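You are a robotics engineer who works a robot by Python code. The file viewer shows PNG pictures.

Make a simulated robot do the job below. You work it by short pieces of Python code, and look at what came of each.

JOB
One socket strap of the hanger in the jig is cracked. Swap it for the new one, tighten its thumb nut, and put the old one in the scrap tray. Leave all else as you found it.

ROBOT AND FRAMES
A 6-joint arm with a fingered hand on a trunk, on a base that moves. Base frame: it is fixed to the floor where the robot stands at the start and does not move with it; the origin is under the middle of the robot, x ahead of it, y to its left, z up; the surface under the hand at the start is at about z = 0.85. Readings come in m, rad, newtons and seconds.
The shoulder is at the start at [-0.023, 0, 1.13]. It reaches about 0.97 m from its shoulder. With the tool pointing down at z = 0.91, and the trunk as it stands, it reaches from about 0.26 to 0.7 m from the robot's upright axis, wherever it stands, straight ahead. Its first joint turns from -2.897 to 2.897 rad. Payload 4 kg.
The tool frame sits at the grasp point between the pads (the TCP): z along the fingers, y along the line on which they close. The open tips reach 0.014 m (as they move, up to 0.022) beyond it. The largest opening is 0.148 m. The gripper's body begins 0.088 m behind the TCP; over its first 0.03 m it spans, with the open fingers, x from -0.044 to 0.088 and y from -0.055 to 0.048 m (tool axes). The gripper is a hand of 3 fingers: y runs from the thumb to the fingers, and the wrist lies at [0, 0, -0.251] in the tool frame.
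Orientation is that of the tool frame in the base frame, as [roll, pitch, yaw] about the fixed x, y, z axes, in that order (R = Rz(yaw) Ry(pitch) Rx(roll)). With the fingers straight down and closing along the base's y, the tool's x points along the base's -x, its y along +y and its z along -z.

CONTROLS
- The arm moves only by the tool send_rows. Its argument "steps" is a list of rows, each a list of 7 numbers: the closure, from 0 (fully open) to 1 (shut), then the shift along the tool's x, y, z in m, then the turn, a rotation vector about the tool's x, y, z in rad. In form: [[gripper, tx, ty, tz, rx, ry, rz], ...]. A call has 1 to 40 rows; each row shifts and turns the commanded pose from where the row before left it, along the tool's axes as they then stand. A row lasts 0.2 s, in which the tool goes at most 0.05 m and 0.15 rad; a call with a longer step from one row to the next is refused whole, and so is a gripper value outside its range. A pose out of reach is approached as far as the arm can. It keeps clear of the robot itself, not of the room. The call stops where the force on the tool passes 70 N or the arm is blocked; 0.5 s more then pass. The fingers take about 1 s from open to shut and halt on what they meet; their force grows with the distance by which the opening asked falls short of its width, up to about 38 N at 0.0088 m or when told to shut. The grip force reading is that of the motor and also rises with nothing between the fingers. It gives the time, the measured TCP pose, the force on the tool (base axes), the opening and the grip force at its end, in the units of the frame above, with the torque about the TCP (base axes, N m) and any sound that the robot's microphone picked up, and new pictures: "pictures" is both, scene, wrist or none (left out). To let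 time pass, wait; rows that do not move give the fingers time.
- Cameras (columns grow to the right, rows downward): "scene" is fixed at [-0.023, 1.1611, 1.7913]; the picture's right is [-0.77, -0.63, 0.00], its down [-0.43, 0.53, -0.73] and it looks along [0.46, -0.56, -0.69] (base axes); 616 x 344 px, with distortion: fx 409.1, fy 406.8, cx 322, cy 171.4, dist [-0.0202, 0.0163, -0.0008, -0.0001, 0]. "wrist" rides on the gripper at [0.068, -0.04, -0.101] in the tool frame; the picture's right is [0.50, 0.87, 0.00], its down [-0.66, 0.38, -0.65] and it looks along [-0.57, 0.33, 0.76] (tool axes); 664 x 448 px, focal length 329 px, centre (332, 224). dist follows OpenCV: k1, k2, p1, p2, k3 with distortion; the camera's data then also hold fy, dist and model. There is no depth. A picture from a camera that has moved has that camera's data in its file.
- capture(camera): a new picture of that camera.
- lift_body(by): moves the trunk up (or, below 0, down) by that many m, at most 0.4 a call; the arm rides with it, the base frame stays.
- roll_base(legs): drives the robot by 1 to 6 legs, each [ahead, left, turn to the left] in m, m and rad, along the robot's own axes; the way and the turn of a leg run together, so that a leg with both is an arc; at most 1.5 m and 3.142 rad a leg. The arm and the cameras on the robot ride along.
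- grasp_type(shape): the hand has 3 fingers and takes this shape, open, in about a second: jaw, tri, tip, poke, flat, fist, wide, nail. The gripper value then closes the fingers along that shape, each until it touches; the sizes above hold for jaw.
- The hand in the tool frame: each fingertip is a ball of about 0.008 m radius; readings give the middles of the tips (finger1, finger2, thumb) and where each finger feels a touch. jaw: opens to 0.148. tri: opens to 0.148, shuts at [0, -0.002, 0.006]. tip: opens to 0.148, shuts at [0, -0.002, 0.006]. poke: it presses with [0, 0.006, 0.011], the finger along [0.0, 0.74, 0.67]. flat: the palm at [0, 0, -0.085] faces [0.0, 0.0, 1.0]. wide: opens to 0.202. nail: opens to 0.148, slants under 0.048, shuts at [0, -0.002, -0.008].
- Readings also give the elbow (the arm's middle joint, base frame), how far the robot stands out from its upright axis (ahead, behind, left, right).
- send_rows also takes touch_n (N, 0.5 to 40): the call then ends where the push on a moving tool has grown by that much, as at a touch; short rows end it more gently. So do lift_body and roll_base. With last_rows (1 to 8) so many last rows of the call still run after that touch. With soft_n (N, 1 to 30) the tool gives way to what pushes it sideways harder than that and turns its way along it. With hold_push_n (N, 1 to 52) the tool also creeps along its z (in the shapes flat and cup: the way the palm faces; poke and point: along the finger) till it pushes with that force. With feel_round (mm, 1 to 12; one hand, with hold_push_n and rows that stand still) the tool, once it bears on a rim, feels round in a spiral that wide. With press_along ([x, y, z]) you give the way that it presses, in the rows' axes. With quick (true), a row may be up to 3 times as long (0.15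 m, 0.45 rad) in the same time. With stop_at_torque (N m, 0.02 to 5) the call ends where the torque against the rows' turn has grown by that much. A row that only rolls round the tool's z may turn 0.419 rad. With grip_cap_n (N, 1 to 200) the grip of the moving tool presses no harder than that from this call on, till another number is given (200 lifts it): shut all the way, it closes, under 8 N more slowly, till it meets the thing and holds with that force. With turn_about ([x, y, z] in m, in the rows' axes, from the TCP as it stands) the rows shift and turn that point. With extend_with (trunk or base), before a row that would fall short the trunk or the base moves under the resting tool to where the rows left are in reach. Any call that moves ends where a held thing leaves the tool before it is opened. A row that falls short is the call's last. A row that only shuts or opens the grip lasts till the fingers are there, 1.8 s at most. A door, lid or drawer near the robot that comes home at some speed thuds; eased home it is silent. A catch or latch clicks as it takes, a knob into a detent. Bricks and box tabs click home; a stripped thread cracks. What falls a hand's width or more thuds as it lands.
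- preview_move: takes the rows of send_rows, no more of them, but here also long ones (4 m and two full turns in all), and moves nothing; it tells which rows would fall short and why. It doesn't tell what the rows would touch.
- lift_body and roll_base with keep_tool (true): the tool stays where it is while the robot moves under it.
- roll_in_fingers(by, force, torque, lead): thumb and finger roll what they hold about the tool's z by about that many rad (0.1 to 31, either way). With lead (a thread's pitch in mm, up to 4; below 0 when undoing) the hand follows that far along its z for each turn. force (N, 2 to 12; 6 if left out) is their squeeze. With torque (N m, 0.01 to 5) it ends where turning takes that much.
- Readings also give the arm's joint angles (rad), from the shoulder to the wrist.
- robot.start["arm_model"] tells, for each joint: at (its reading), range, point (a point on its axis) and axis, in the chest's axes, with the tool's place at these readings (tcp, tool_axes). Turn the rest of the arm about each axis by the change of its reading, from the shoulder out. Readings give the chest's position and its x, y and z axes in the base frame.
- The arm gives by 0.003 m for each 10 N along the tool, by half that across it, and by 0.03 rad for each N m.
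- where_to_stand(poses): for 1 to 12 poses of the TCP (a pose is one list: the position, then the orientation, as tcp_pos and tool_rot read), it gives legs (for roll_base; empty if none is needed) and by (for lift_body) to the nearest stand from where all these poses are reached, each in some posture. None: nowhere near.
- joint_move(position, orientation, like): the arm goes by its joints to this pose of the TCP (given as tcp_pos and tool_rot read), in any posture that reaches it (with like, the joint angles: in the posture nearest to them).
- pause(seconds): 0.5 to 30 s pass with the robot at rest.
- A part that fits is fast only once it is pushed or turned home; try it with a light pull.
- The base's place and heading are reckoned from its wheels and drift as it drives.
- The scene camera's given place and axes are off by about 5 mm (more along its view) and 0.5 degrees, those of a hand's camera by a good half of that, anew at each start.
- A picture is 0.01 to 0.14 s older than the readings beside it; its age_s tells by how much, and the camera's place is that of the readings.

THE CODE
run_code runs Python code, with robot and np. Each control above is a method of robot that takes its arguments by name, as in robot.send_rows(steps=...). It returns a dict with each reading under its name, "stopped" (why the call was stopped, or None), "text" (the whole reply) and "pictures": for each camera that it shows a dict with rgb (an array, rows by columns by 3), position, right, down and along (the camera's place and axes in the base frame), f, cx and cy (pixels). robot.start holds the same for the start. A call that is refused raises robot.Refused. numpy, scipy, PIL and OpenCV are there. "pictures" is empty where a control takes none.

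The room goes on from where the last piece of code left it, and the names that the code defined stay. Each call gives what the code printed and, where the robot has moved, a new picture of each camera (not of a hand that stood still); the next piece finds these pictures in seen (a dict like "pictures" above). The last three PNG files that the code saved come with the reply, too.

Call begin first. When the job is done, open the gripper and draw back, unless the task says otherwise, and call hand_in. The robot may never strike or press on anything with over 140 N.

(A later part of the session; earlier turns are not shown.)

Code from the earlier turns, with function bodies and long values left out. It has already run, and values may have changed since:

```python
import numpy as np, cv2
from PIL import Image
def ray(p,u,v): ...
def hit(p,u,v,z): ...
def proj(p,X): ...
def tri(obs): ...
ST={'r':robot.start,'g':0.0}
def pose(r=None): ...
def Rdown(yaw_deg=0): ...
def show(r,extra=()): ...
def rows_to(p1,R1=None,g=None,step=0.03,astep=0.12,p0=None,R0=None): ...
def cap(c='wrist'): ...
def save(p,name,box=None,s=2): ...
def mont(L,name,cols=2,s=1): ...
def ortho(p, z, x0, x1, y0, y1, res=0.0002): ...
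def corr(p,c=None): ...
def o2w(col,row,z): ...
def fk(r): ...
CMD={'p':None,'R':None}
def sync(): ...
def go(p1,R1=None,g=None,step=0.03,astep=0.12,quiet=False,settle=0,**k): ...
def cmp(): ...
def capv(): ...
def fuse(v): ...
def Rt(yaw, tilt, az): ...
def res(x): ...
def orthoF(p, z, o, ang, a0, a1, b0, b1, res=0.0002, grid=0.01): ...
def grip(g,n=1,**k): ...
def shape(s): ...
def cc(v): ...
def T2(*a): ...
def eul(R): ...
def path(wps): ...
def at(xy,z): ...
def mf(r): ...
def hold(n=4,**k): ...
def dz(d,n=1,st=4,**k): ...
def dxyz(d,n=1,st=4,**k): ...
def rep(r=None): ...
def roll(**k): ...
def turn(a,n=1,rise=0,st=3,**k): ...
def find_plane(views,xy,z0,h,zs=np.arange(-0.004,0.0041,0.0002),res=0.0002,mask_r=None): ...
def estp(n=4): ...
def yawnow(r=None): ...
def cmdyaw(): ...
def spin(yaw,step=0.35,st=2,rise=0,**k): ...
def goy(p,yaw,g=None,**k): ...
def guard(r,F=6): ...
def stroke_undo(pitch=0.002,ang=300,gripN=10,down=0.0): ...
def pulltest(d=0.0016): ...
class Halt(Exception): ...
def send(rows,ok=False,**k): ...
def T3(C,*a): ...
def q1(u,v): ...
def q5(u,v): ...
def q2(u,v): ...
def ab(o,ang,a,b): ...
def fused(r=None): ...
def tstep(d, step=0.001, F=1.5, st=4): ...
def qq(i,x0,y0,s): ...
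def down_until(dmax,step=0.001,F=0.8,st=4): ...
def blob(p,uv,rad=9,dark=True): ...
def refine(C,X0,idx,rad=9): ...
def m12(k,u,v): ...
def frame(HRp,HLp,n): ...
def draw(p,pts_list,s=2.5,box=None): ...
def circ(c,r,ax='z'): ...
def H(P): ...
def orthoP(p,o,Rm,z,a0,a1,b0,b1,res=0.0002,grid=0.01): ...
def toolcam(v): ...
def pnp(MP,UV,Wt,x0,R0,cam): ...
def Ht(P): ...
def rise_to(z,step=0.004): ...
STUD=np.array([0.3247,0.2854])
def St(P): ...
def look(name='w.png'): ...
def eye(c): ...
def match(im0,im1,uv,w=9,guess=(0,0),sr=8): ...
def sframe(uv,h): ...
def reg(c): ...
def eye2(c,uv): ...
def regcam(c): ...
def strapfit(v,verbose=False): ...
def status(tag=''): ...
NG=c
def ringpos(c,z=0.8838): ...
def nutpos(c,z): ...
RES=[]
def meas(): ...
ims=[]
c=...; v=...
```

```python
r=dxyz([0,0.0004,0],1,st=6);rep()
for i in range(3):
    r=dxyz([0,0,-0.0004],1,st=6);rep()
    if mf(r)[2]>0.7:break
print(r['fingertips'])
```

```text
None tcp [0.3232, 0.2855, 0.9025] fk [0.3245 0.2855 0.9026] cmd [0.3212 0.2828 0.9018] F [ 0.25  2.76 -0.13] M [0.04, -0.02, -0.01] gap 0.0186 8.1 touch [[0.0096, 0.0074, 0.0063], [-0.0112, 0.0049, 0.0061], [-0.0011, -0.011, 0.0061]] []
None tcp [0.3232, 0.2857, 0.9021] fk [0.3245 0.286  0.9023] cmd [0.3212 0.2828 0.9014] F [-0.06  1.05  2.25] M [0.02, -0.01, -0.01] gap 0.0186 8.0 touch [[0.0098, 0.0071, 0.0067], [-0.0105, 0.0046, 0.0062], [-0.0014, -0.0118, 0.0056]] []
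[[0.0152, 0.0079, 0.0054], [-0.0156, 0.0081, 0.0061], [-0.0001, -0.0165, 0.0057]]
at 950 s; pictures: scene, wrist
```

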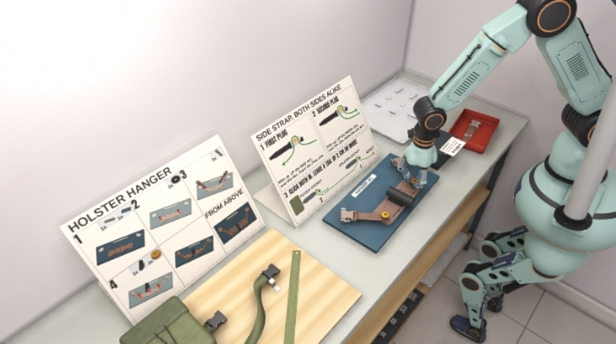

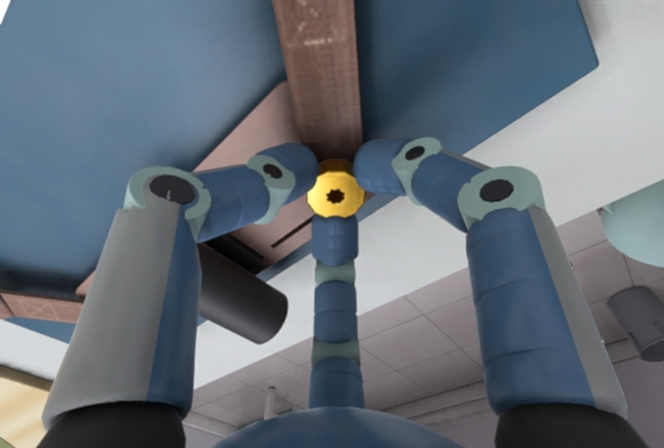

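```python
TIN=[0.0]
def turn_in(ang,piece=50,Fz=1.0,Mmax=0.1):
    n=int(round(ang/piece))
    for i in range(n):
        a=np.radians(ang/n);r=turn(a,max(2,int(round(ang/n/10))),rise=-0.001*a/2/np.pi,st=4);f=mf(r);TIN[0]+=ang/n
        print(round(TIN[0]),'yaw',round(cmdyaw()),'z',round(CMD['p'][2],4),round((r['tcp_pos'][2]+fk(r)[0][2])/2,4),'F',f,'M',r['moment'],r['finger_gap'],[k for k in r if 'sound' in k or 'heard' in k])
        if guard(r,6) or abs(r['moment'][2])>Mmax: print('guard');return False
        d=np.array([f[0]*0.00012,f[1]*0.00012,np.clip((f[2]-Fz)*0.00015,-0.0002,0.0004)])
        dxyz(d,st=0)
    return True
turn_in(90,30)
```

```text
30 yaw 80 z 0.9013 0.9013 F [0.29 0.05 2.64] M [0.01, 0.03, 0.01] 0.0208 []
60 yaw 50 z 0.9015 0.9019 F [0.02 0.41 0.47] M [0.02, 0.0, 0.04] 0.0208 []
90 yaw 20 z 0.9013 0.902 F [1.09 0.96 1.13] M [0.01, 0.01, -0.01] 0.0187 []
at 955 s; pictures: scene, wrist
```

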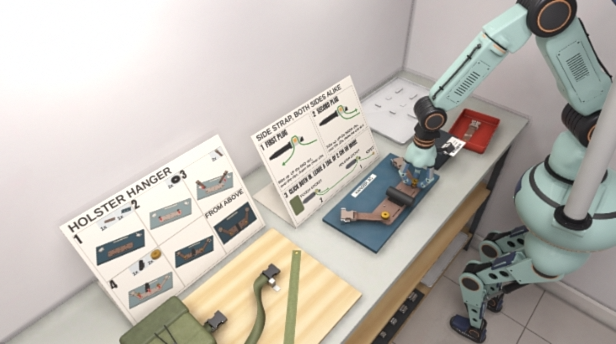

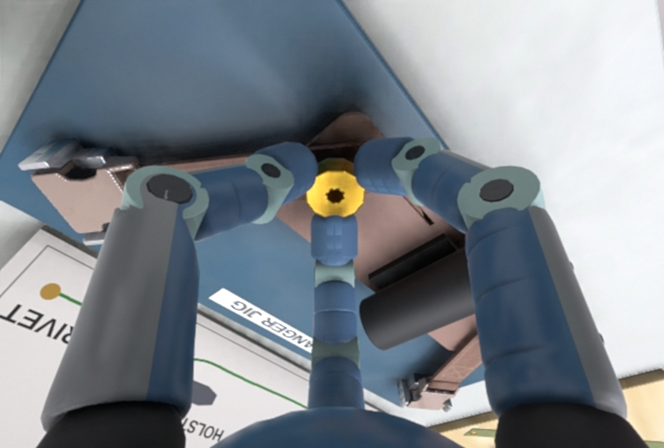

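```python
ok=turn_in(220,44,Fz=1.3);print(ST['r']['joint angles'])
```

```text
134 yaw -24 z 0.9012 0.9018 F [ 0.48  0.12 -0.12] M [0.04, -0.03, 0.03] 0.019 []
178 yaw -68 z 0.9009 0.9018 F [-0.19 -0.34  0.25] M [0.0, -0.02, 0.03] 0.0199 []
222 yaw -112 z 0.9006 0.9012 F [0.74 1.52 0.38] M [0.03, 0.01, -0.01] 0.0202 []
266 yaw -156 z 0.9004 0.9009 F [0.5  0.44 2.91] M [0.02, 0.01, 0.02] 0.0202 []
310 yaw -200 z 0.9005 0.9013 F [ 0.29 -0.03  0.08] M [-0.06, -0.02, 0.02] 0.0207 []
[-0.696, 0.473, 0.0, 2.012, -0.15, 0.565, 2.745]
at 966 s; pictures: scene, wrist
```

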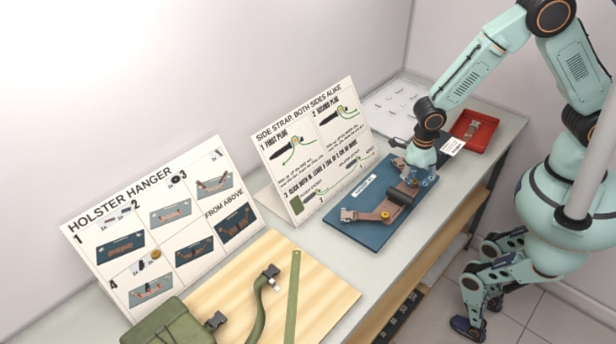

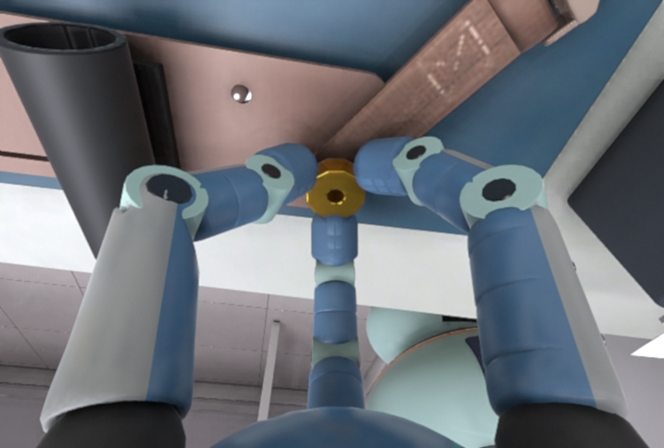

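```python
def regrip(ang=300,gripN=8,dzz=0.0):
    r=grip(0.8,3,ok=True)
    if r['stopped']:print(r['stopped'])
    assert r['finger_gap']>0.026
    v=capv();ims.append(v['rgb'][130:250,265:405])
    spin(cmdyaw()+ang,st=3,rise=dzz)
    r=ST['r'];print('wound',mf(r),r.get('touch'),CMD['p'])
    v=capv();ims.append(v['rgb'][130:250,265:405])
    grip(1.0,1,grip_cap_n=4);r=hold(4,grip_cap_n=gripN);rep()
    return not guard(r)
ims=[]
if regrip(): ok=turn_in(300,60,Fz=0.8)
mont(ims,'m.png',2,4)
```

```text
wound [-0.05  0.1   0.14] None [0.3216 0.2832 0.9003]
None tcp [0.3232, 0.2881, 0.9005] fk [0.3236 0.2878 0.9006] cmd [0.3216 0.2832 0.9003] F [-0.05  0.24  0.01] M [-0.01, 0.04, -0.02] gap 0.0203 8.5 touch [[0.0106, 0.0054, 0.0062], [-0.0088, 0.006, 0.005], [0.0011, -0.0109, 0.0053]] []
370 yaw 40 z 0.9001 0.9013 F [ 2.48  1.92 -0.1 ] M [0.02, -0.06, 0.04] 0.0191 []
430 yaw -20 z 0.8998 0.9012 F [ 1.69 -1.13  0.05] M [0.0, -0.03, 0.02] 0.0193 []
490 yaw -80 z 0.8996 0.9013 F [-0.33 -0.46  0.07] M [-0.02, -0.05, 0.0] 0.0186 []
550 yaw -140 z 0.8993 0.9008 F [-0.95  0.58 -0.12] M [0.01, -0.05, 0.03] 0.0186 []
610 yaw -200 z 0.899 0.9003 F [-0.63  0.95 -0.07] M [-0.02, -0.03, 0.02] 0.019 []
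at 986 s; pictures: scene, wrist, m.png
```

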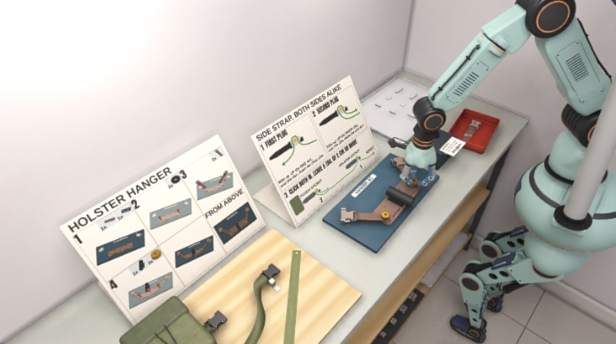

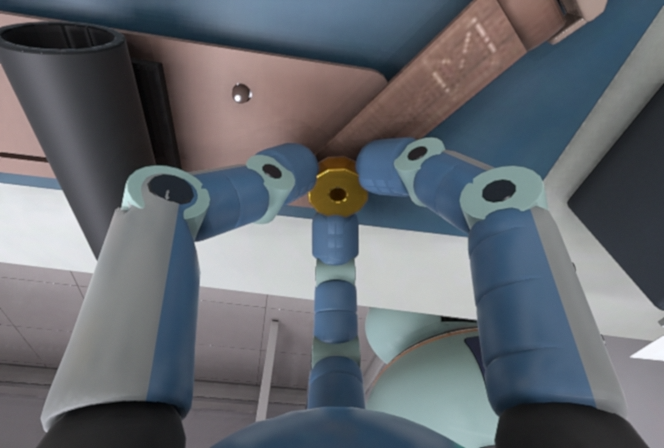

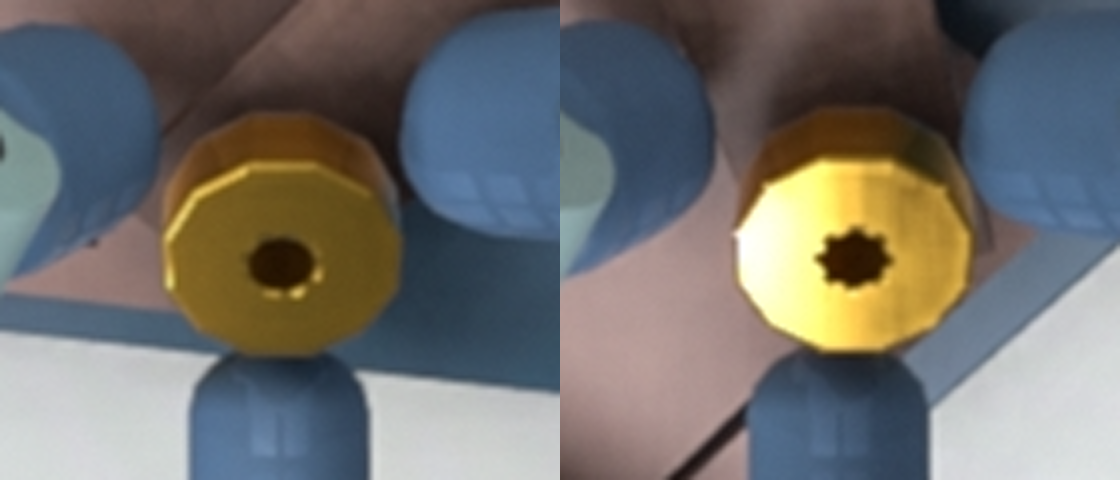

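```python
ims=[]
if regrip(dzz=0.0003): ok=turn_in(300,60,Fz=0.4,Mmax=0.085)
mont(ims,'m.png',2,4)
```

```text
wound [0.16 0.11 0.14] None [0.3219 0.2834 0.8992]
None tcp [0.3237, 0.2867, 0.8997] fk [0.3245 0.2868 0.8999] cmd [0.3219 0.2834 0.8992] F [ 0.24 -0.18 -0.27] M [0.0, 0.01, 0.02] gap 0.0187 6.7 touch [[0.0099, 0.0071, 0.006], [-0.0092, 0.0068, 0.0059], [-0.001, -0.0122, 0.0053]] []
670 yaw 40 z 0.899 0.8995 F [0.36 1.66 0.24] M [0.01, -0.02, 0.02] 0.0178 []
730 yaw -20 z 0.8988 0.8997 F [ 0.05  0.18 -0.35] M [-0.04, 0.0, 0.04] 0.0183 []
790 yaw -80 z 0.8985 0.8995 F [-0.02 -0.19  0.2 ] M [0.0, -0.02, 0.03] 0.0185 []
850 yaw -140 z 0.8983 0.9009 F [-0.21  0.    0.38] M [0.02, -0.01, 0.02] 0.0191 []
910 yaw -200 z 0.8982 0.8996 F [-0.3  -1.2  -0.22] M [0.01, -0.04, 0.01] 0.0187 []
at 1005 s; pictures: scene, wrist, m.png
```

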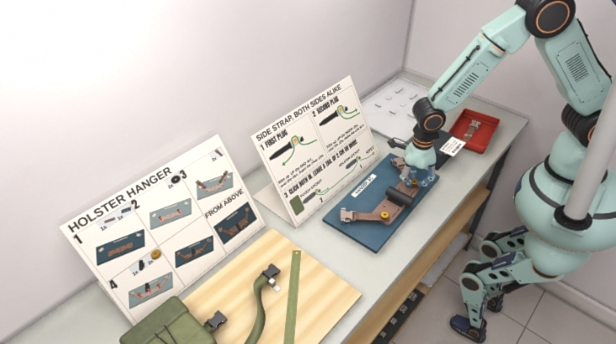

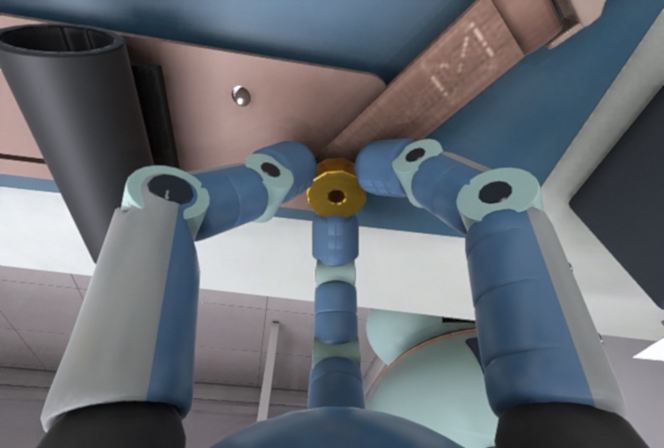

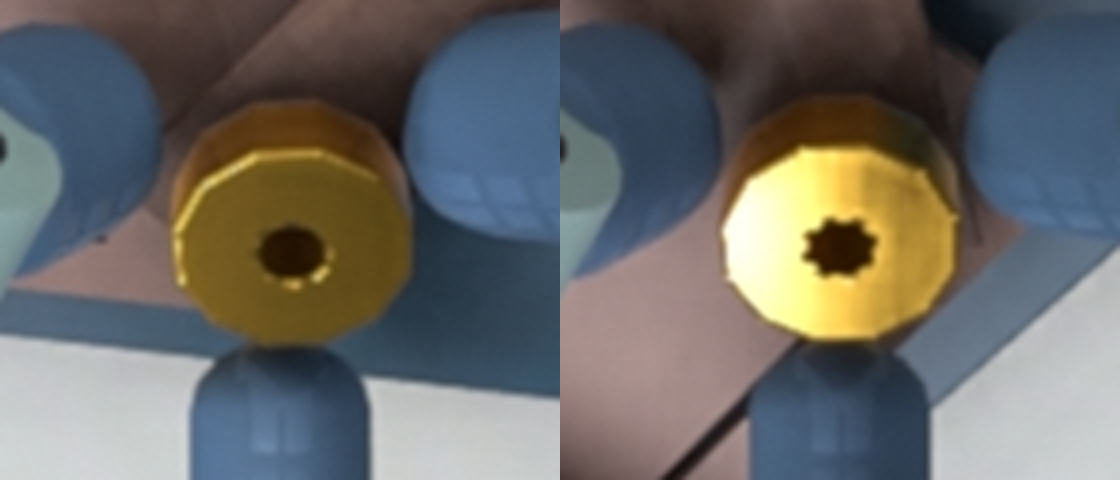

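```python
ims=[]
if regrip(dzz=0.0005): ok=turn_in(300,43,Fz=0.3,Mmax=0.085)
mont(ims,'m.png',2,4)
```

```text
wound [-0.11 -0.23 -0.09] None [0.3219 0.2834 0.8986]
None tcp [0.3243, 0.2847, 0.9003] fk [0.3251 0.2867 0.9006] cmd [0.3219 0.2834 0.8986] F [-0.09  0.04 -0.1 ] M [-0.01, 0.01, -0.02] gap 0.0183 5.6 touch [[0.0095, 0.0048, 0.006], [-0.0115, 0.0052, 0.0057], [-0.0005, -0.0113, 0.0058]] []
953 yaw 57 z 0.8984 0.9 F [-0.78  0.38 -0.29] M [-0.02, 0.0, 0.03] 0.0184 []
996 yaw 14 z 0.8982 0.9013 F [-0.28  0.38 -0.04] M [0.0, -0.02, 0.02] 0.0184 []
1039 yaw -29 z 0.8981 0.9007 F [ 0.09  1.18 -0.04] M [-0.01, 0.02, 0.02] 0.0175 []
1081 yaw -71 z 0.8979 0.9004 F [0.62 0.26 0.28] M [0.02, 0.0, -0.01] 0.0172 []
1124 yaw -114 z 0.8978 0.8998 F [1.28 0.67 0.46] M [-0.01, -0.02, 0.05] 0.0174 []
1167 yaw -157 z 0.8977 0.8996 F [-0.26  0.42  0.01] M [0.02, 0.02, 0.03] 0.0183 []
1210 yaw -200 z 0.8975 0.8994 F [-0.2  -1.52 -0.17] M [-0.01, 0.0, 0.03] 0.0184 []
at 1028 s; pictures: scene, wrist, m.png
```

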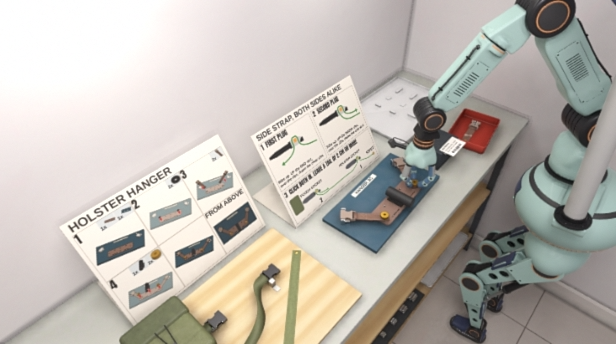

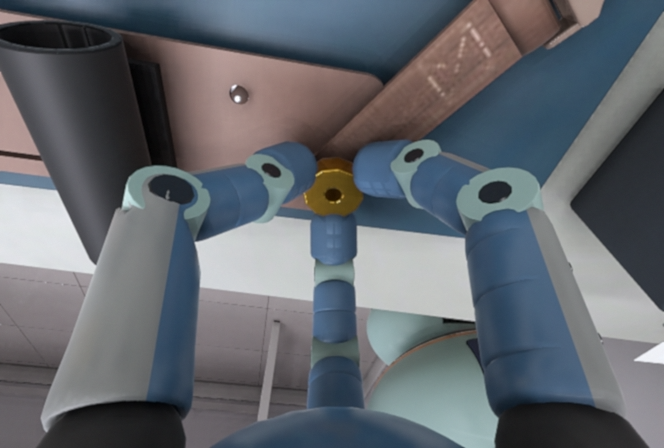

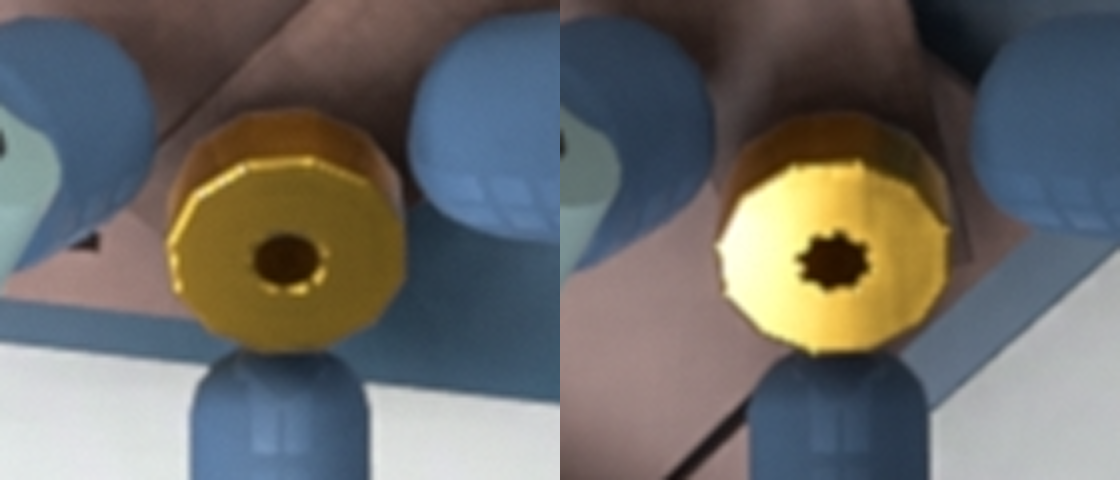

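```python
def holeuv(c):
    im=cv2.GaussianBlur(c['rgb'][178:210,318:354].astype(np.float32).sum(2),(0,0),1.0)
    j,i=np.unravel_index(cv2.GaussianBlur(im,(0,0),2.5).argmin(),im.shape)
    yy,xx=np.mgrid[:im.shape[0],:im.shape[1]];rr=np.hypot(xx-i,yy-j)
    lo=im[j,i];hi=np.percentile(im[(rr>10)&(rr<13)],20)
    m=(im<lo+0.4*(hi-lo))&(rr<11)
    return 318+xx[m].mean(),178+yy[m].mean()
def lsq(rays):
    A_=np.zeros((3,3));b_=np.zeros(3)
    for o,d in rays: M=np.eye(3)-np.outer(d,d);A_+=M;b_+=M@o
    return np.linalg.solve(A_,b_)
def regrip(ang=300,gripN=8,dzz=0.0):
    r=grip(0.8,3,ok=True)
    if r['stopped']:print(r['stopped'])
    assert r['finger_gap']>0.026
    rays=[];tps=[];y=cmdyaw()
    for k in range(4):
        if k: spin(y+ang*k/3,st=3,rise=dzz/3)
        v=capv();c=cc(v);ims.append(v['rgb'][130:250,265:405]);rays.append(ray(c,*holeuv(c)));tps.append(c['tp'])
    P=lsq(rays);r=ST['r'];print('nut top',P,'tp',np.mean(tps,0),'wound',mf(r),r.get('touch'),CMD['p'])
    grip(1.0,1,grip_cap_n=4);r=hold(4,grip_cap_n=gripN);rep()
    return not guard(r)
ims=[]
if regrip(dzz=0.0003): ok=turn_in(300,37.5,Fz=0.3,Mmax=0.085)
mont(ims,'m.png',2,4)
```

```text
nut top [0.3237 0.2867 0.8967] tp [0.3242 0.2863 0.899 ] wound [0.03 0.05 0.17] None [0.3219 0.2837 0.8977]
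None tcp [0.3236, 0.2865, 0.8985] fk [0.3244 0.2879 0.8998] cmd [0.3219 0.2837 0.8977] F [-0.06  0.29  0.05] M [0.03, -0.02, 0.0] gap 0.0191 5.6 touch [[0.0103, 0.0064, 0.0058], [-0.0088, 0.0069, 0.0062], [0.0003, -0.0118, 0.0057]] []
1248 yaw 63 z 0.8976 0.8995 F [-0.24  0.17 -0.01] M [0.0, 0.02, 0.04] 0.0191 []
1285 yaw 25 z 0.8975 0.8993 F [ 0.07 -0.34  0.27] M [0.0, -0.02, 0.0] 0.0191 []
1323 yaw -12 z 0.8974 0.8996 F [-0.45  0.03 -0.29] M [0.01, -0.03, 0.02] 0.0197 []
1360 yaw -50 z 0.8972 0.9001 F [-0.09 -0.33  0.04] M [0.0, -0.03, 0.01] 0.0197 []
1398 yaw -88 z 0.897 0.8989 F [-0.66 -1.25 -0.28] M [-0.01, -0.04, 0.01] 0.0199 []
1435 yaw -125 z 0.8969 0.9002 F [-0.25 -1.   -0.1 ] M [0.0, 0.0, 0.03] 0.0199 []
1473 yaw -162 z 0.8967 0.8997 F [-0.07 -0.25  0.14] M [0.02, -0.01, 0.01] 0.02 []
1510 yaw -200 z 0.8966 0.8995 F [-0.15 -0.13  0.2 ] M [-0.02, -0.01, 0.03] 0.02 []
at 1052 s; pictures: scene, wrist, m.png
```

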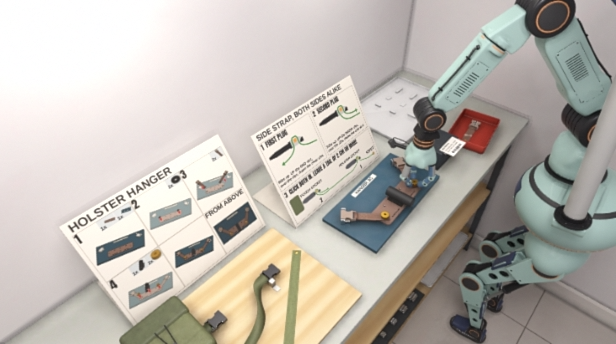

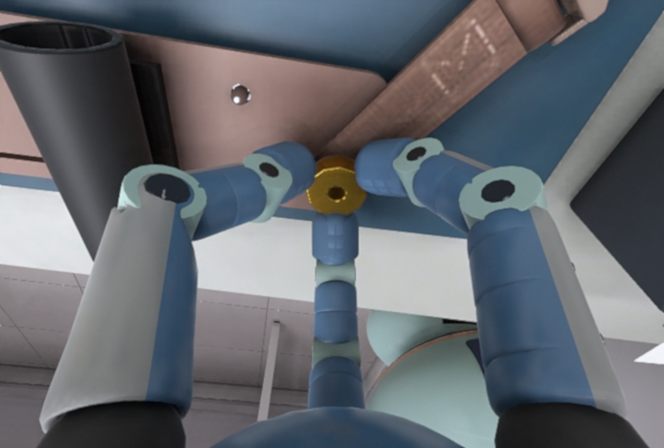

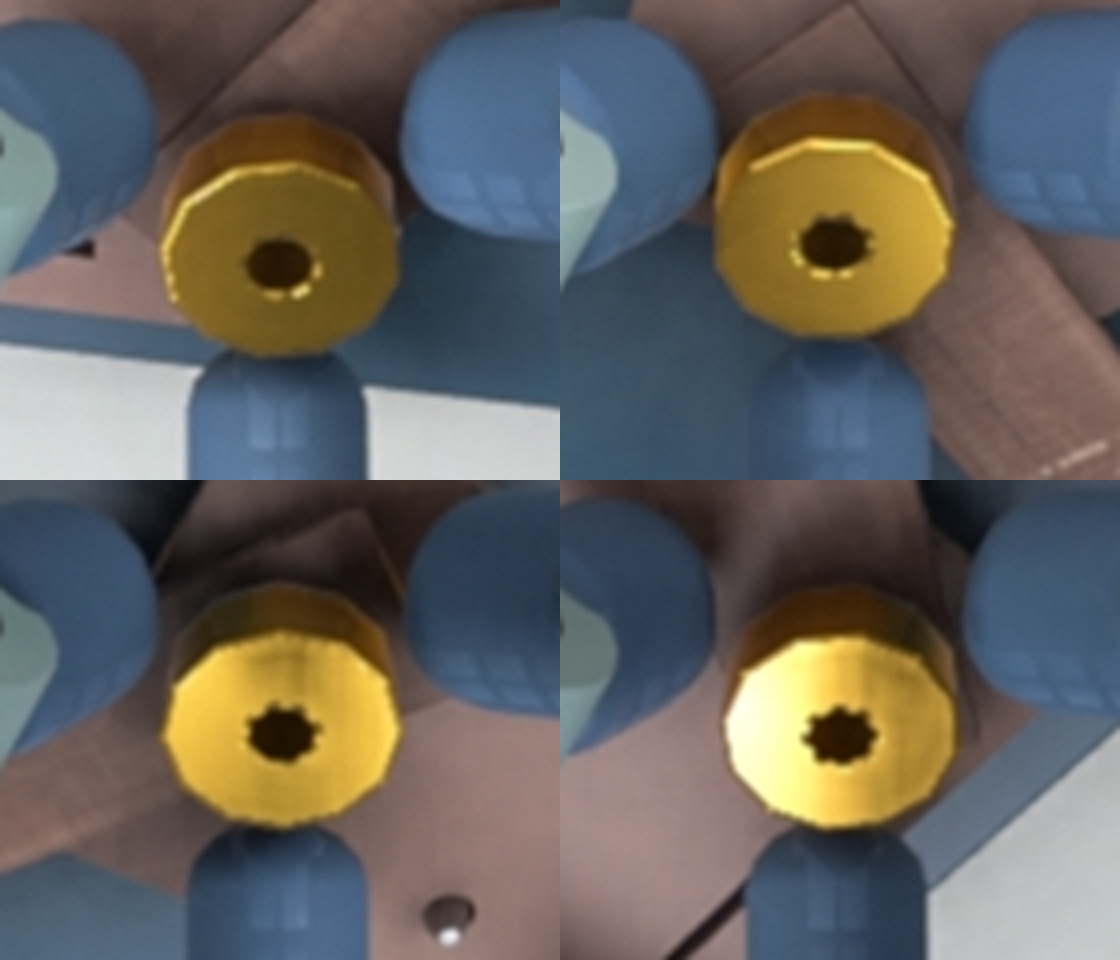

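```python
ims=[]
if regrip(dzz=-0.0003,gripN=12): ok=turn_in(300,25,Fz=0.5,Mmax=0.075)
```

```text
nut top [0.3249 0.2858 0.8966] tp [0.3243 0.286  0.8992] wound [0.35 0.05 0.25] None [0.3217 0.2833 0.8962]
None tcp [0.3249, 0.2856, 0.8996] fk [0.3245 0.2871 0.8995] cmd [0.3217 0.2833 0.8962] F [ 0.03 -0.65 -0.28] M [-0.02, 0.01, -0.05] gap 0.0199 8.3 touch [[0.0087, 0.0061, 0.0062], [-0.0098, 0.0048, 0.005], [-0.0014, -0.0122, 0.0064]] []
1535 yaw 75 z 0.8962 0.8995 F [-0.33 -0.55 -0.02] M [-0.02, -0.01, 0.0] 0.02 []
1560 yaw 50 z 0.896 0.899 F [-0.63  0.21  0.02] M [-0.02, 0.01, 0.05] 0.02 []
1585 yaw 25 z 0.8959 0.8986 F [0.03 0.04 0.16] M [-0.01, 0.0, 0.01] 0.02 []
1610 yaw 0 z 0.8958 0.8987 F [-0.05  0.13  0.36] M [0.02, 0.02, 0.0] 0.02 []
1635 yaw -25 z 0.8957 0.8987 F [ 0.24  1.59 -0.07] M [0.04, 0.02, 0.01] 0.0197 []
1660 yaw -50 z 0.8955 0.8988 F [0.22 0.12 0.01] M [0.02, -0.03, 0.03] 0.0199 []
1685 yaw -75 z 0.8954 0.8986 F [-0.39  0.35  0.14] M [-0.01, -0.02, 0.04] 0.0197 []
1710 yaw -100 z 0.8953 0.8989 F [ 0.21  0.11 -0.03] M [0.02, -0.04, 0.1] 0.0196 []
guard
at 1074 s; pictures: scene, wrist
```

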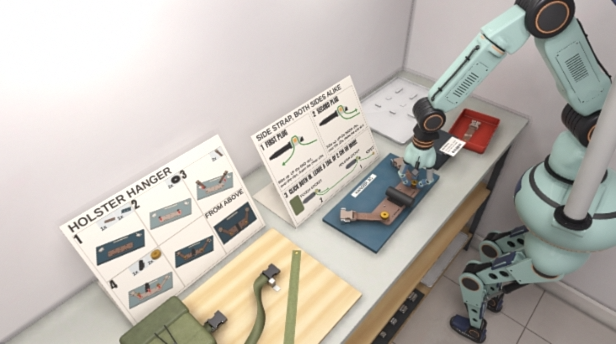

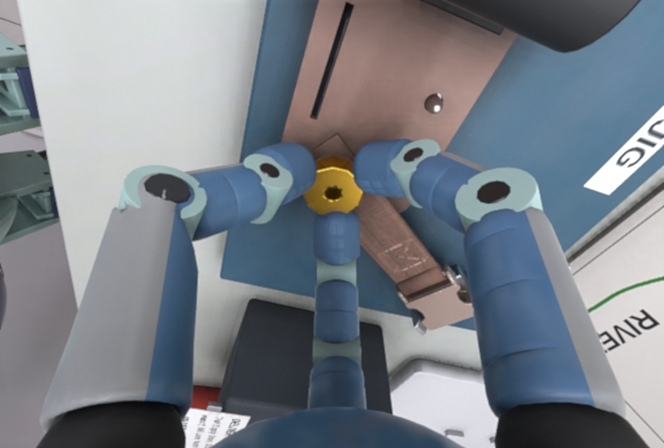

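```python
def nutpose(c,z=0.8955,show=None):
    P=hit(c,*holeuv(c),z)
    res=0.00005;im=orthoF(c,z,P[:2],0,-0.016,0.016,-0.016,0.016,res=res,grid=0)
    g=cv2.GaussianBlur(im.astype(np.float32),(0,0),2)
    gx=cv2.Sobel(g,cv2.CV_32F,1,0);gy=cv2.Sobel(g,cv2.CV_32F,0,1)
    yy,xx=np.mgrid[:g.shape[0],:g.shape[1]];rr=np.hypot(xx-320,yy-320)*res;m=(rr>0.0103)&(rr<0.0128)
    Z=(gx[...,0]-1j*gy[...,0])+(gx[...,1]-1j*gy[...,1]);W=np.abs(Z)
    h=(W*np.exp(12j*np.angle(Z)))[m].sum()/W[m].sum()
    if show is not None: show.append(cv2.resize(im,None,fx=0.5,fy=0.5,interpolation=cv2.INTER_AREA))
    return P,(np.degrees(np.angle(h))/12)%30,abs(h)
r=grip(0.8,3,ok=True);rep()
ims=[]
for y in(-60,-20,20):
    spin(y,st=3);c=cc(capv());print(y,c['tp'],nutpose(c,show=ims))
r=down_until(0.002,step=0.0004,F=0.6)
mont(ims,'m.png',3,1)
```

```text
None tcp [0.3241, 0.2872, 0.8991] fk [0.3247 0.2876 0.8988] cmd [0.3216 0.2835 0.8953] F [ 0.4  -0.02  0.14] M [0.02, -0.01, 0.01] gap 0.0296 0.1 touch None []
-60 [0.3232 0.2863 0.8978] (array([0.323 , 0.2861, 0.8955]), np.float32(5.110823), np.float32(0.36468762))
-20 [0.323  0.2865 0.8973] (array([0.3226, 0.2864, 0.8955]), np.float32(5.7447143), np.float32(0.3696785))
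20 [0.3227 0.2871 0.8985] (array([0.3229, 0.2872, 0.8955]), np.float32(6.094914), np.float32(0.23177779))
None tcp [0.3241, 0.2859, 0.8988] fk [0.3248 0.2865 0.8982] cmd [0.3216 0.2835 0.8933] F [-0.06 -0.01 -0.1 ] M [0.0, 0.02, -0.04] gap 0.0296 0.0 touch None []
at 1086 s; pictures: scene, wrist, m.png
```

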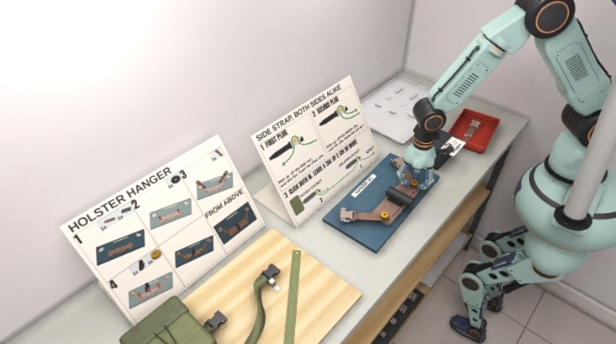

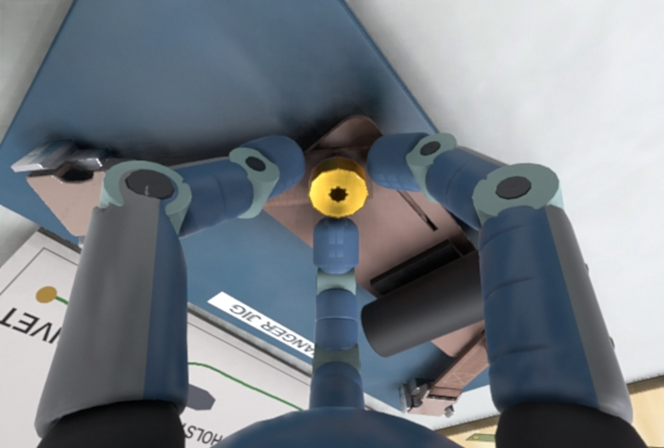

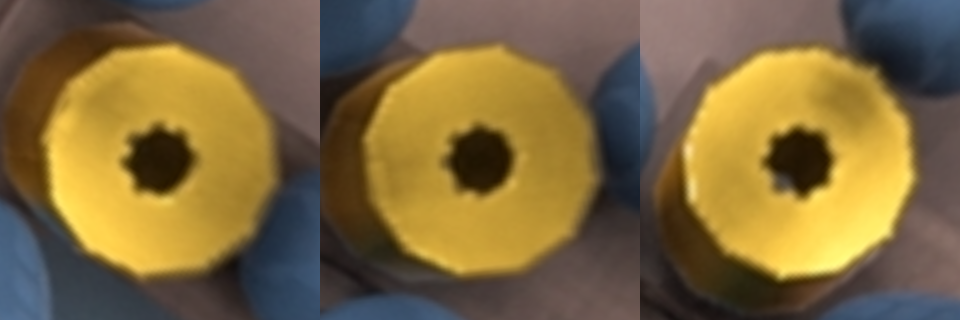

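```python
spin(35.7,st=3)
for i in range(4):
    r=dz(-0.0008,st=6);c=cc(capv());print(CMD['p'],c['tp'],mf(r),r.get('touch'),holeuv(c))
    if mf(r)[2]>0.6 or any(r.get('touch') or []):break
print(nutpose(c))
```

```text
[0.3216 0.2835 0.8925] [0.324  0.2861 0.8974] [-0.14  0.49  2.34] [None, None, [-0.0007, -0.0262, 0.0154]] (np.float64(337.35616438356163), np.float64(195.513698630137))
(array([0.3239, 0.2869, 0.8955]), np.float32(5.431518), np.float32(0.42602375))
at 1088 s; pictures: scene, wrist
```

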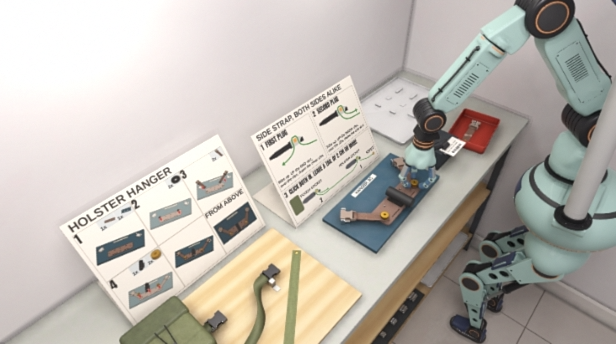

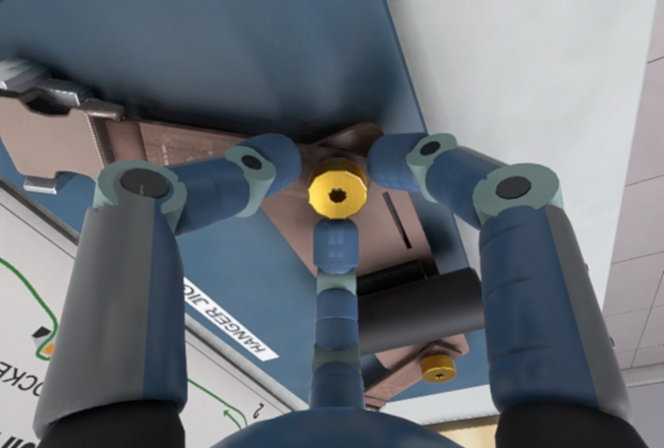

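```python
r=dxyz([0,0.0004,0.0006],1,st=5);rep()
grip(1.0,1,grip_cap_n=5);r=hold(4,grip_cap_n=12);r=hold(5,grip_cap_n=20);rep();print(r['fingertips'])
def Mz(n=3):
    return np.mean([ST['r']['moment'][2]]+[hold(1)['moment'][2] for i in range(n-1)])
def tighten(steps,deg=6,Mmax=0.3):
    for i in range(steps):
        r=turn(np.radians(deg),2,st=3,ok=True);f=mf(r)
        if r['stopped'] or np.linalg.norm(f)>7 or r['finger_gap']<0.0145:
            print('trouble');rep();grip(0.8,3,ok=True);return False
        m=Mz();c=cc(capv());P,an,q=nutpose(c)
        tz=[None if t is None else round(t[2]*1000,1) for t in (r.get('touch') or [])]
        print('yaw',round(cmdyaw(),1),round(yawnow(),1),'Mz',round(m,3),'F',f,'nut',round(an,1),round(q,2),'slip',round((an-yawnow()+15)%30-15,1),'gap',r['finger_gap'],r['grasp_force'],tz,'z',round(c['tp'][2],4),[(k,r[k]) for k in r if 'sound' in k or 'heard' in k])
        if m>Mmax:return True
        d=np.array([f[0]*0.0001,f[1]*0.0001,0])
        if np.linalg.norm(d)>0.0001: dxyz(d,st=0)
    return True
if not guard(r): tighten(6,6,0.22)
```

```text
None tcp [0.3235, 0.2868, 0.8968] fk [0.3237 0.2872 0.8974] cmd [0.3216 0.2839 0.8931] F [ 0.58 -0.71  3.94] M [-0.05, -0.01, 0.02] gap 0.0299 0.1 touch [None, None, [-0.001, -0.0252, 0.0151]] []
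None tcp [0.323, 0.2864, 0.8968] fk [0.3233 0.2869 0.8976] cmd [0.3216 0.2839 0.8931] F [-1.41 -1.53  1.77] M [-0.05, 0.14, 0.0] gap 0.02 19.6 touch [[0.0147, 0.0091, 0.0146], [-0.0103, 0.0066, 0.0064], [-0.0014, -0.0115, 0.0066]] []
[[0.0156, 0.0088, 0.006], [-0.0139, 0.0086, 0.0053], [-0.0003, -0.016, 0.0049]]
yaw 29.7 29.4 Mz 0.1 F [-0.21 -1.4   2.68] nut 5.0 0.3 slip 5.7 gap 0.0201 19.5 [15.2, 4.9, 5.8] z 0.8971 []
yaw 23.7 23.3 Mz -0.017 F [-0.84  0.46  1.31] nut 25.2 0.28 slip 1.9 gap 0.02 19.9 [2.4, 4.1, 7.8] z 0.897 []
yaw 17.7 17.8 Mz -0.017 F [2.07 4.4  2.32] nut 24.3 0.22 slip 6.5 gap 0.0197 19.7 [4.9, 4.9, 6.8] z 0.8975 []
yaw 11.7 11.6 Mz 0.087 F [2.07 2.91 3.11] nut 23.8 0.15 slip 12.2 gap 0.0204 19.9 [5.5, 3.9, 7.3] z 0.8965 []
yaw 5.7 5.7 Mz 0.16 F [2.18 1.73 2.59] nut 19.6 0.16 slip 13.9 gap 0.0201 20.0 [6.1, 4.9, 5.6] z 0.8964 []
yaw -0.3 -0.3 Mz 0.133 F [2.99 1.84 2.77] nut 12.8 0.22 slip 13.1 gap 0.0199 19.9 [5.7, 5.9, 6.5] z 0.8961 []
at 1107 s; pictures: scene, wrist
```

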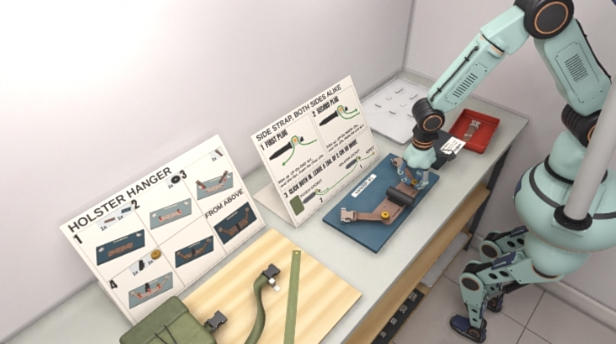

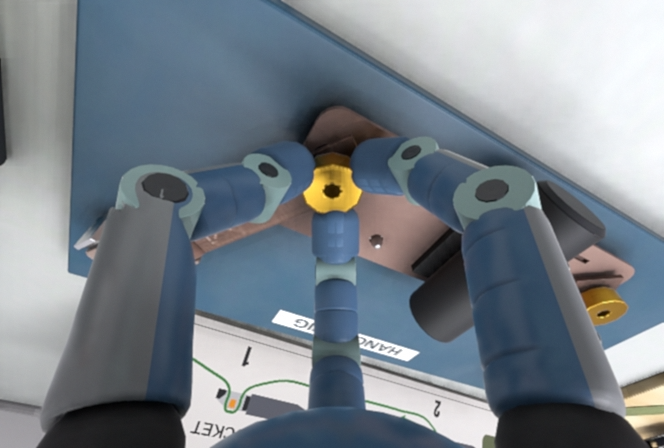

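```python
r=grip(0.8,3,ok=True);r=hold(4);rep()
r=dz(0.002,2,st=6);rep()
ims=[];c=cc(capv());print(c['tp'],nutpose(c,show=ims))
r=hold(8);rep()
mont(ims,'m.png',1,2)
```

```text
None tcp [0.3249, 0.2863, 0.896] fk [0.325  0.2881 0.8967] cmd [0.3225 0.2849 0.8931] F [ 0.26 -0.16  0.1 ] M [0.05, 0.0, -0.01] gap 0.0297 0.1 touch None []
None tcp [0.3236, 0.2868, 0.8996] fk [0.3245 0.2885 0.9   ] cmd [0.3225 0.2849 0.8951] F [-0.17 -0.02  0.03] M [-0.01, 0.0, 0.0] gap 0.0297 0.1 touch None []
[0.3241 0.2875 0.8991] (array([0.3236, 0.285 , 0.8955]), np.float32(13.506699), np.float32(0.27995244))
None tcp [0.3236, 0.2868, 0.8996] fk [0.3245 0.2885 0.9   ] cmd [0.3225 0.2849 0.8951] F [0.12 0.15 0.14] M [0.03, -0.03, 0.03] gap 0.0297 0.0 touch None []
at 1113 s; pictures: scene, wrist, m.png
```

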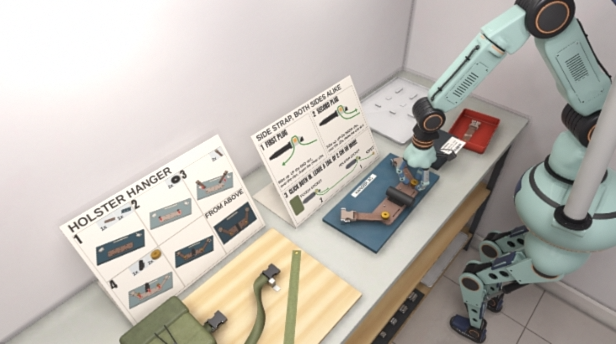

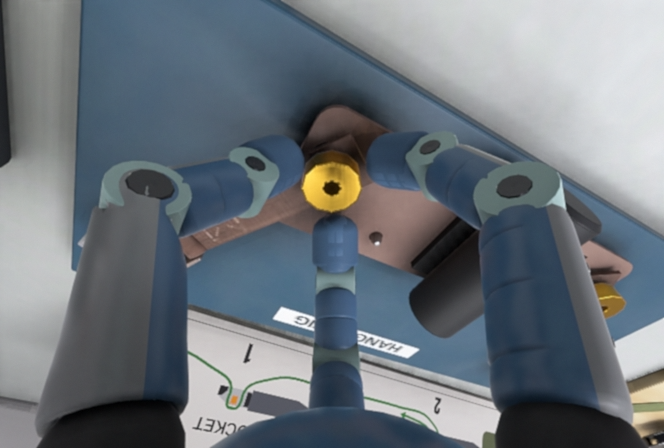

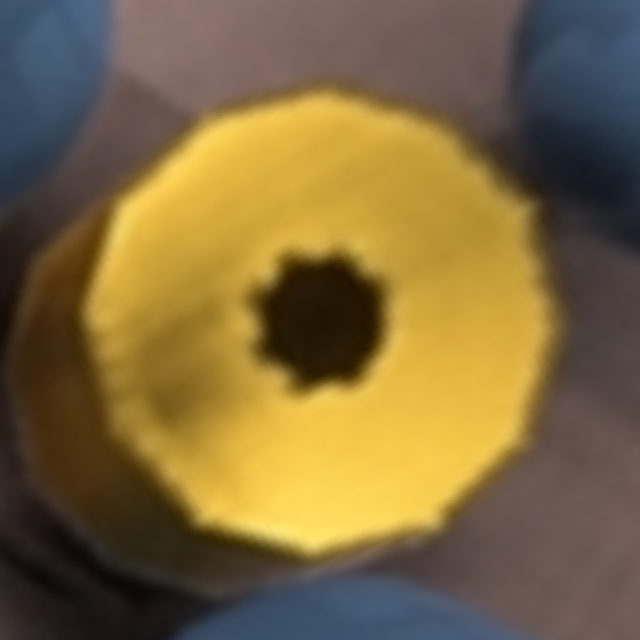

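```python
def survey(yaws):
    rays=[];tps=[];ans=[];ims=[]
    for y in yaws:
        spin(y,st=4);c=cc(capv());rays.append(ray(c,*holeuv(c)));tps.append(c['tp']);P,an,q=nutpose(c,show=ims);ans.append(an*12)
        print(y,c['tp'],P,round(an,1),round(q,2),mf(ST['r']),ST['r'].get('touch'))
    P=lsq(rays);an=(np.degrees(np.angle(np.exp(1j*np.radians(ans)).mean()))/12)%30
    print('nut',P,'hand',np.mean(tps,0),'flats',an);return P,np.mean(tps,0),an,c
dxyz([-0.0003,-0.0015,0],1,st=3)
P,T,an,c=survey([-120,-30,90])
```

```text
-120 [0.3246 0.2863 0.8988] [0.3233 0.285  0.8955] 13.1 0.32 [-0.22  0.39 -0.01] None
-30 [0.3231 0.2864 0.8982] [0.3231 0.2852 0.8955] 13.9 0.25 [ 0.23 -0.11  0.06] None
90 [0.3248 0.286  0.8986] [0.3235 0.286  0.8955] 12.4 0.23 [ 0.26 -0.06  0.12] None
nut [0.3233 0.2854 0.8958] hand [0.3242 0.2862 0.8986] flats 13.127944
at 1120 s; pictures: scene, wrist
```

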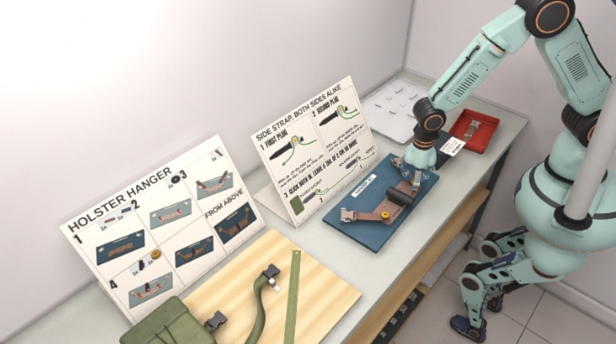

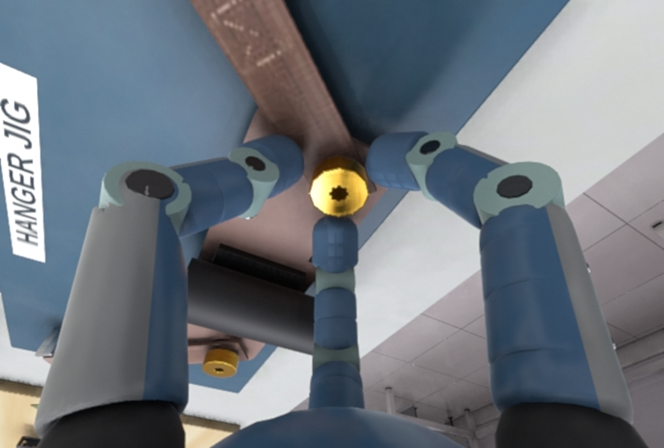

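```python
dxyz([-0.0007,-0.0007,-0.0003],1,st=1)
spin(13.1,st=5);c=cc(capv());print(c['tp'],nutpose(c));rep()
grip(1.0,1,grip_cap_n=5);r=hold(4,grip_cap_n=12);rep();r=hold(5,grip_cap_n=22);rep();print(r['fingertips'])
if not guard(r): tighten(5,5,0.27)
```

```text
[0.3239 0.2849 0.8972] (array([0.3236, 0.2847, 0.8955]), np.float32(13.2438135), np.float32(0.44336057))
None tcp [0.3237, 0.2848, 0.8969] fk [0.3249 0.2862 0.8982] cmd [0.3215 0.2827 0.8948] F [-0.36  0.   -0.05] M [0.04, 0.0, -0.01] gap 0.0297 0.1 touch None []
None tcp [0.3236, 0.2852, 0.8969] fk [0.3246 0.2866 0.8982] cmd [0.3215 0.2827 0.8948] F [-0.11  0.47 -0.02] M [0.02, 0.01, -0.02] gap 0.0196 10.6 touch [[0.0116, 0.0053, 0.0093], [-0.011, 0.0052, 0.005], [-0.0007, -0.0123, 0.0051]] []
None tcp [0.3236, 0.2853, 0.8967] fk [0.3247 0.2865 0.8982] cmd [0.3215 0.2827 0.8948] F [ 0.07  0.51 -0.15] M [0.0, 0.02, -0.01] gap 0.0196 21.6 touch [[0.0103, 0.005, 0.0063], [-0.0117, 0.0048, 0.0055], [-0.0015, -0.0119, 0.0048]] []
[[0.0135, 0.0093, 0.0053], [-0.0143, 0.0077, 0.0048], [-0.0002, -0.017, 0.0055]]
yaw 8.1 8.1 Mz 0.06 F [0.93 2.41 0.17] nut 13.9 0.27 slip 5.8 gap 0.0197 22.1 [5.9, 4.3, 4.8] z 0.897 []
yaw 3.1 3.0 Mz 0.11 F [0.46 0.94 0.06] nut 12.1 0.24 slip 9.0 gap 0.0196 21.8 [5.9, 5.4, 5.1] z 0.8971 []
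yaw -1.9 -2.0 Mz 0.143 F [ 0.6   2.47 -0.14] nut 5.6 0.23 slip 7.7 gap 0.0202 22.1 [5.1, 5.3, 5.3] z 0.8973 []
yaw -6.9 -7.1 Mz 0.163 F [ 0.25  2.53 -0.24] nut 29.8 0.16 slip 6.9 gap 0.0203 22.1 [4.5, 5.3, 5.1] z 0.8969 []
yaw -11.9 -11.8 Mz 0.15 F [ 0.72  3.51 -0.25] nut 27.1 0.17 slip 8.9 gap 0.0202 22.9 [5.0, 4.7, 5.2] z 0.8975 []
at 1136 s; pictures: scene, wrist
```

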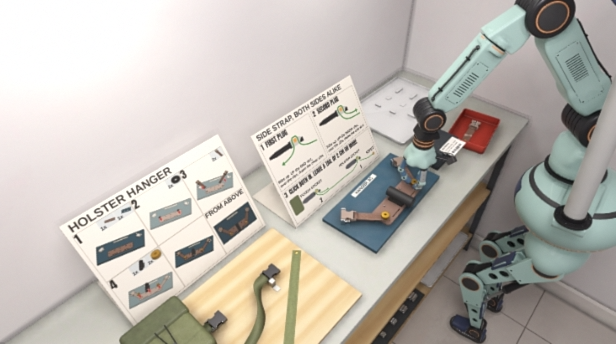

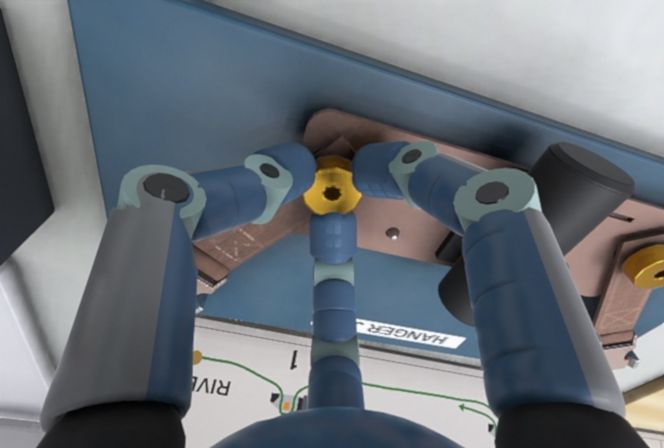

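```python
ok=tighten(2,5,0.27)
def reset(gripN=22,ztar=0.8975):
    r=grip(0.8,3,ok=True);r=hold(3)
    c=cc(capv());P,an,q=nutpose(c,0.8957);print('open',c['tp'],P,round(an,1),round(q,2))
    y=an+30*np.round((12-an)/30)
    e=P[:2]-c['tp'][:2]
    dxyz([0.7*e[0],0.7*e[1],0],1,st=0)
    spin(y,st=5);c=cc(capv());P,an2,q=nutpose(c,0.8957);print('set',round(y,1),c['tp'],P,round(an2,1),mf(ST['r']),ST['r'].get('touch'))
    grip(1.0,1,grip_cap_n=5);r=hold(4,grip_cap_n=12);r=hold(5,grip_cap_n=gripN);rep()
    return not guard(r)
if ok and reset(24): ok=tighten(7,5,0.27)
```

```text
yaw -16.9 -16.8 Mz 0.193 F [0.22 3.07 0.24] nut 20.3 0.22 slip 7.1 gap 0.0202 21.5 [4.0, 5.2, 4.8] z 0.8972 []
yaw -21.9 -21.8 Mz 0.183 F [ 1.2   2.33 -0.33] nut 17.6 0.19 slip 9.4 gap 0.0199 21.6 [5.8, 4.5, 4.5] z 0.8971 []
open [0.3237 0.287  0.8976] [0.323  0.2856 0.8957] 18.5 0.29
set 18.5 [0.3231 0.2858 0.8981] [0.3239 0.2854 0.8957] 18.3 [-0.1   0.13  0.03] None
None tcp [0.3234, 0.2855, 0.8977] fk [0.324  0.2872 0.8978] cmd [0.3215 0.2834 0.8948] F [-0.06  0.02 -0.06] M [-0.06, 0.02, 0.05] gap 0.0204 23.9 touch [[0.0085, 0.0048, 0.0051], [-0.0101, 0.0063, 0.0047], [0.0002, -0.0119, 0.0063]] []
yaw 13.5 13.2 Mz 0.033 F [ 0.62 -0.24  0.25] nut 17.6 0.29 slip 4.4 gap 0.0193 24.2 [4.7, 4.2, 4.5] z 0.8973 []
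yaw 8.5 8.1 Mz -0.017 F [2.46 0.45 0.07] nut 17.6 0.27 slip 9.5 gap 0.0193 23.8 [5.7, 4.6, 5.5] z 0.8975 []
yaw 3.5 3.4 Mz 0.107 F [ 2.75 -2.88  0.13] nut 17.8 0.16 slip 14.5 gap 0.0197 23.8 [6.2, 4.1, 5.1] z 0.8979 []
yaw -1.5 -1.6 Mz 0.177 F [ 0.65 -1.33  0.31] nut 12.5 0.15 slip 14.1 gap 0.0194 23.9 [5.9, 5.2, 5.6] z 0.8983 []
yaw -6.5 -6.6 Mz 0.177 F [-1.56 -2.04  0.27] nut 8.8 0.13 slip -14.6 gap 0.0193 23.5 [4.8, 4.8, 5.2] z 0.8987 []
yaw -11.5 -11.4 Mz 0.177 F [-1.85 -2.69  0.08] nut 6.2 0.17 slip -12.4 gap 0.0193 23.3 [4.2, 5.1, 4.5] z 0.8974 []
yaw -16.5 -16.4 Mz 0.143 F [-3.33  0.87 -0.03] nut 8.3 0.22 slip -5.2 gap 0.0196 24.1 [4.5, 4.4, 5.1] z 0.8982 []
at 1170 s; pictures: scene, wrist
```

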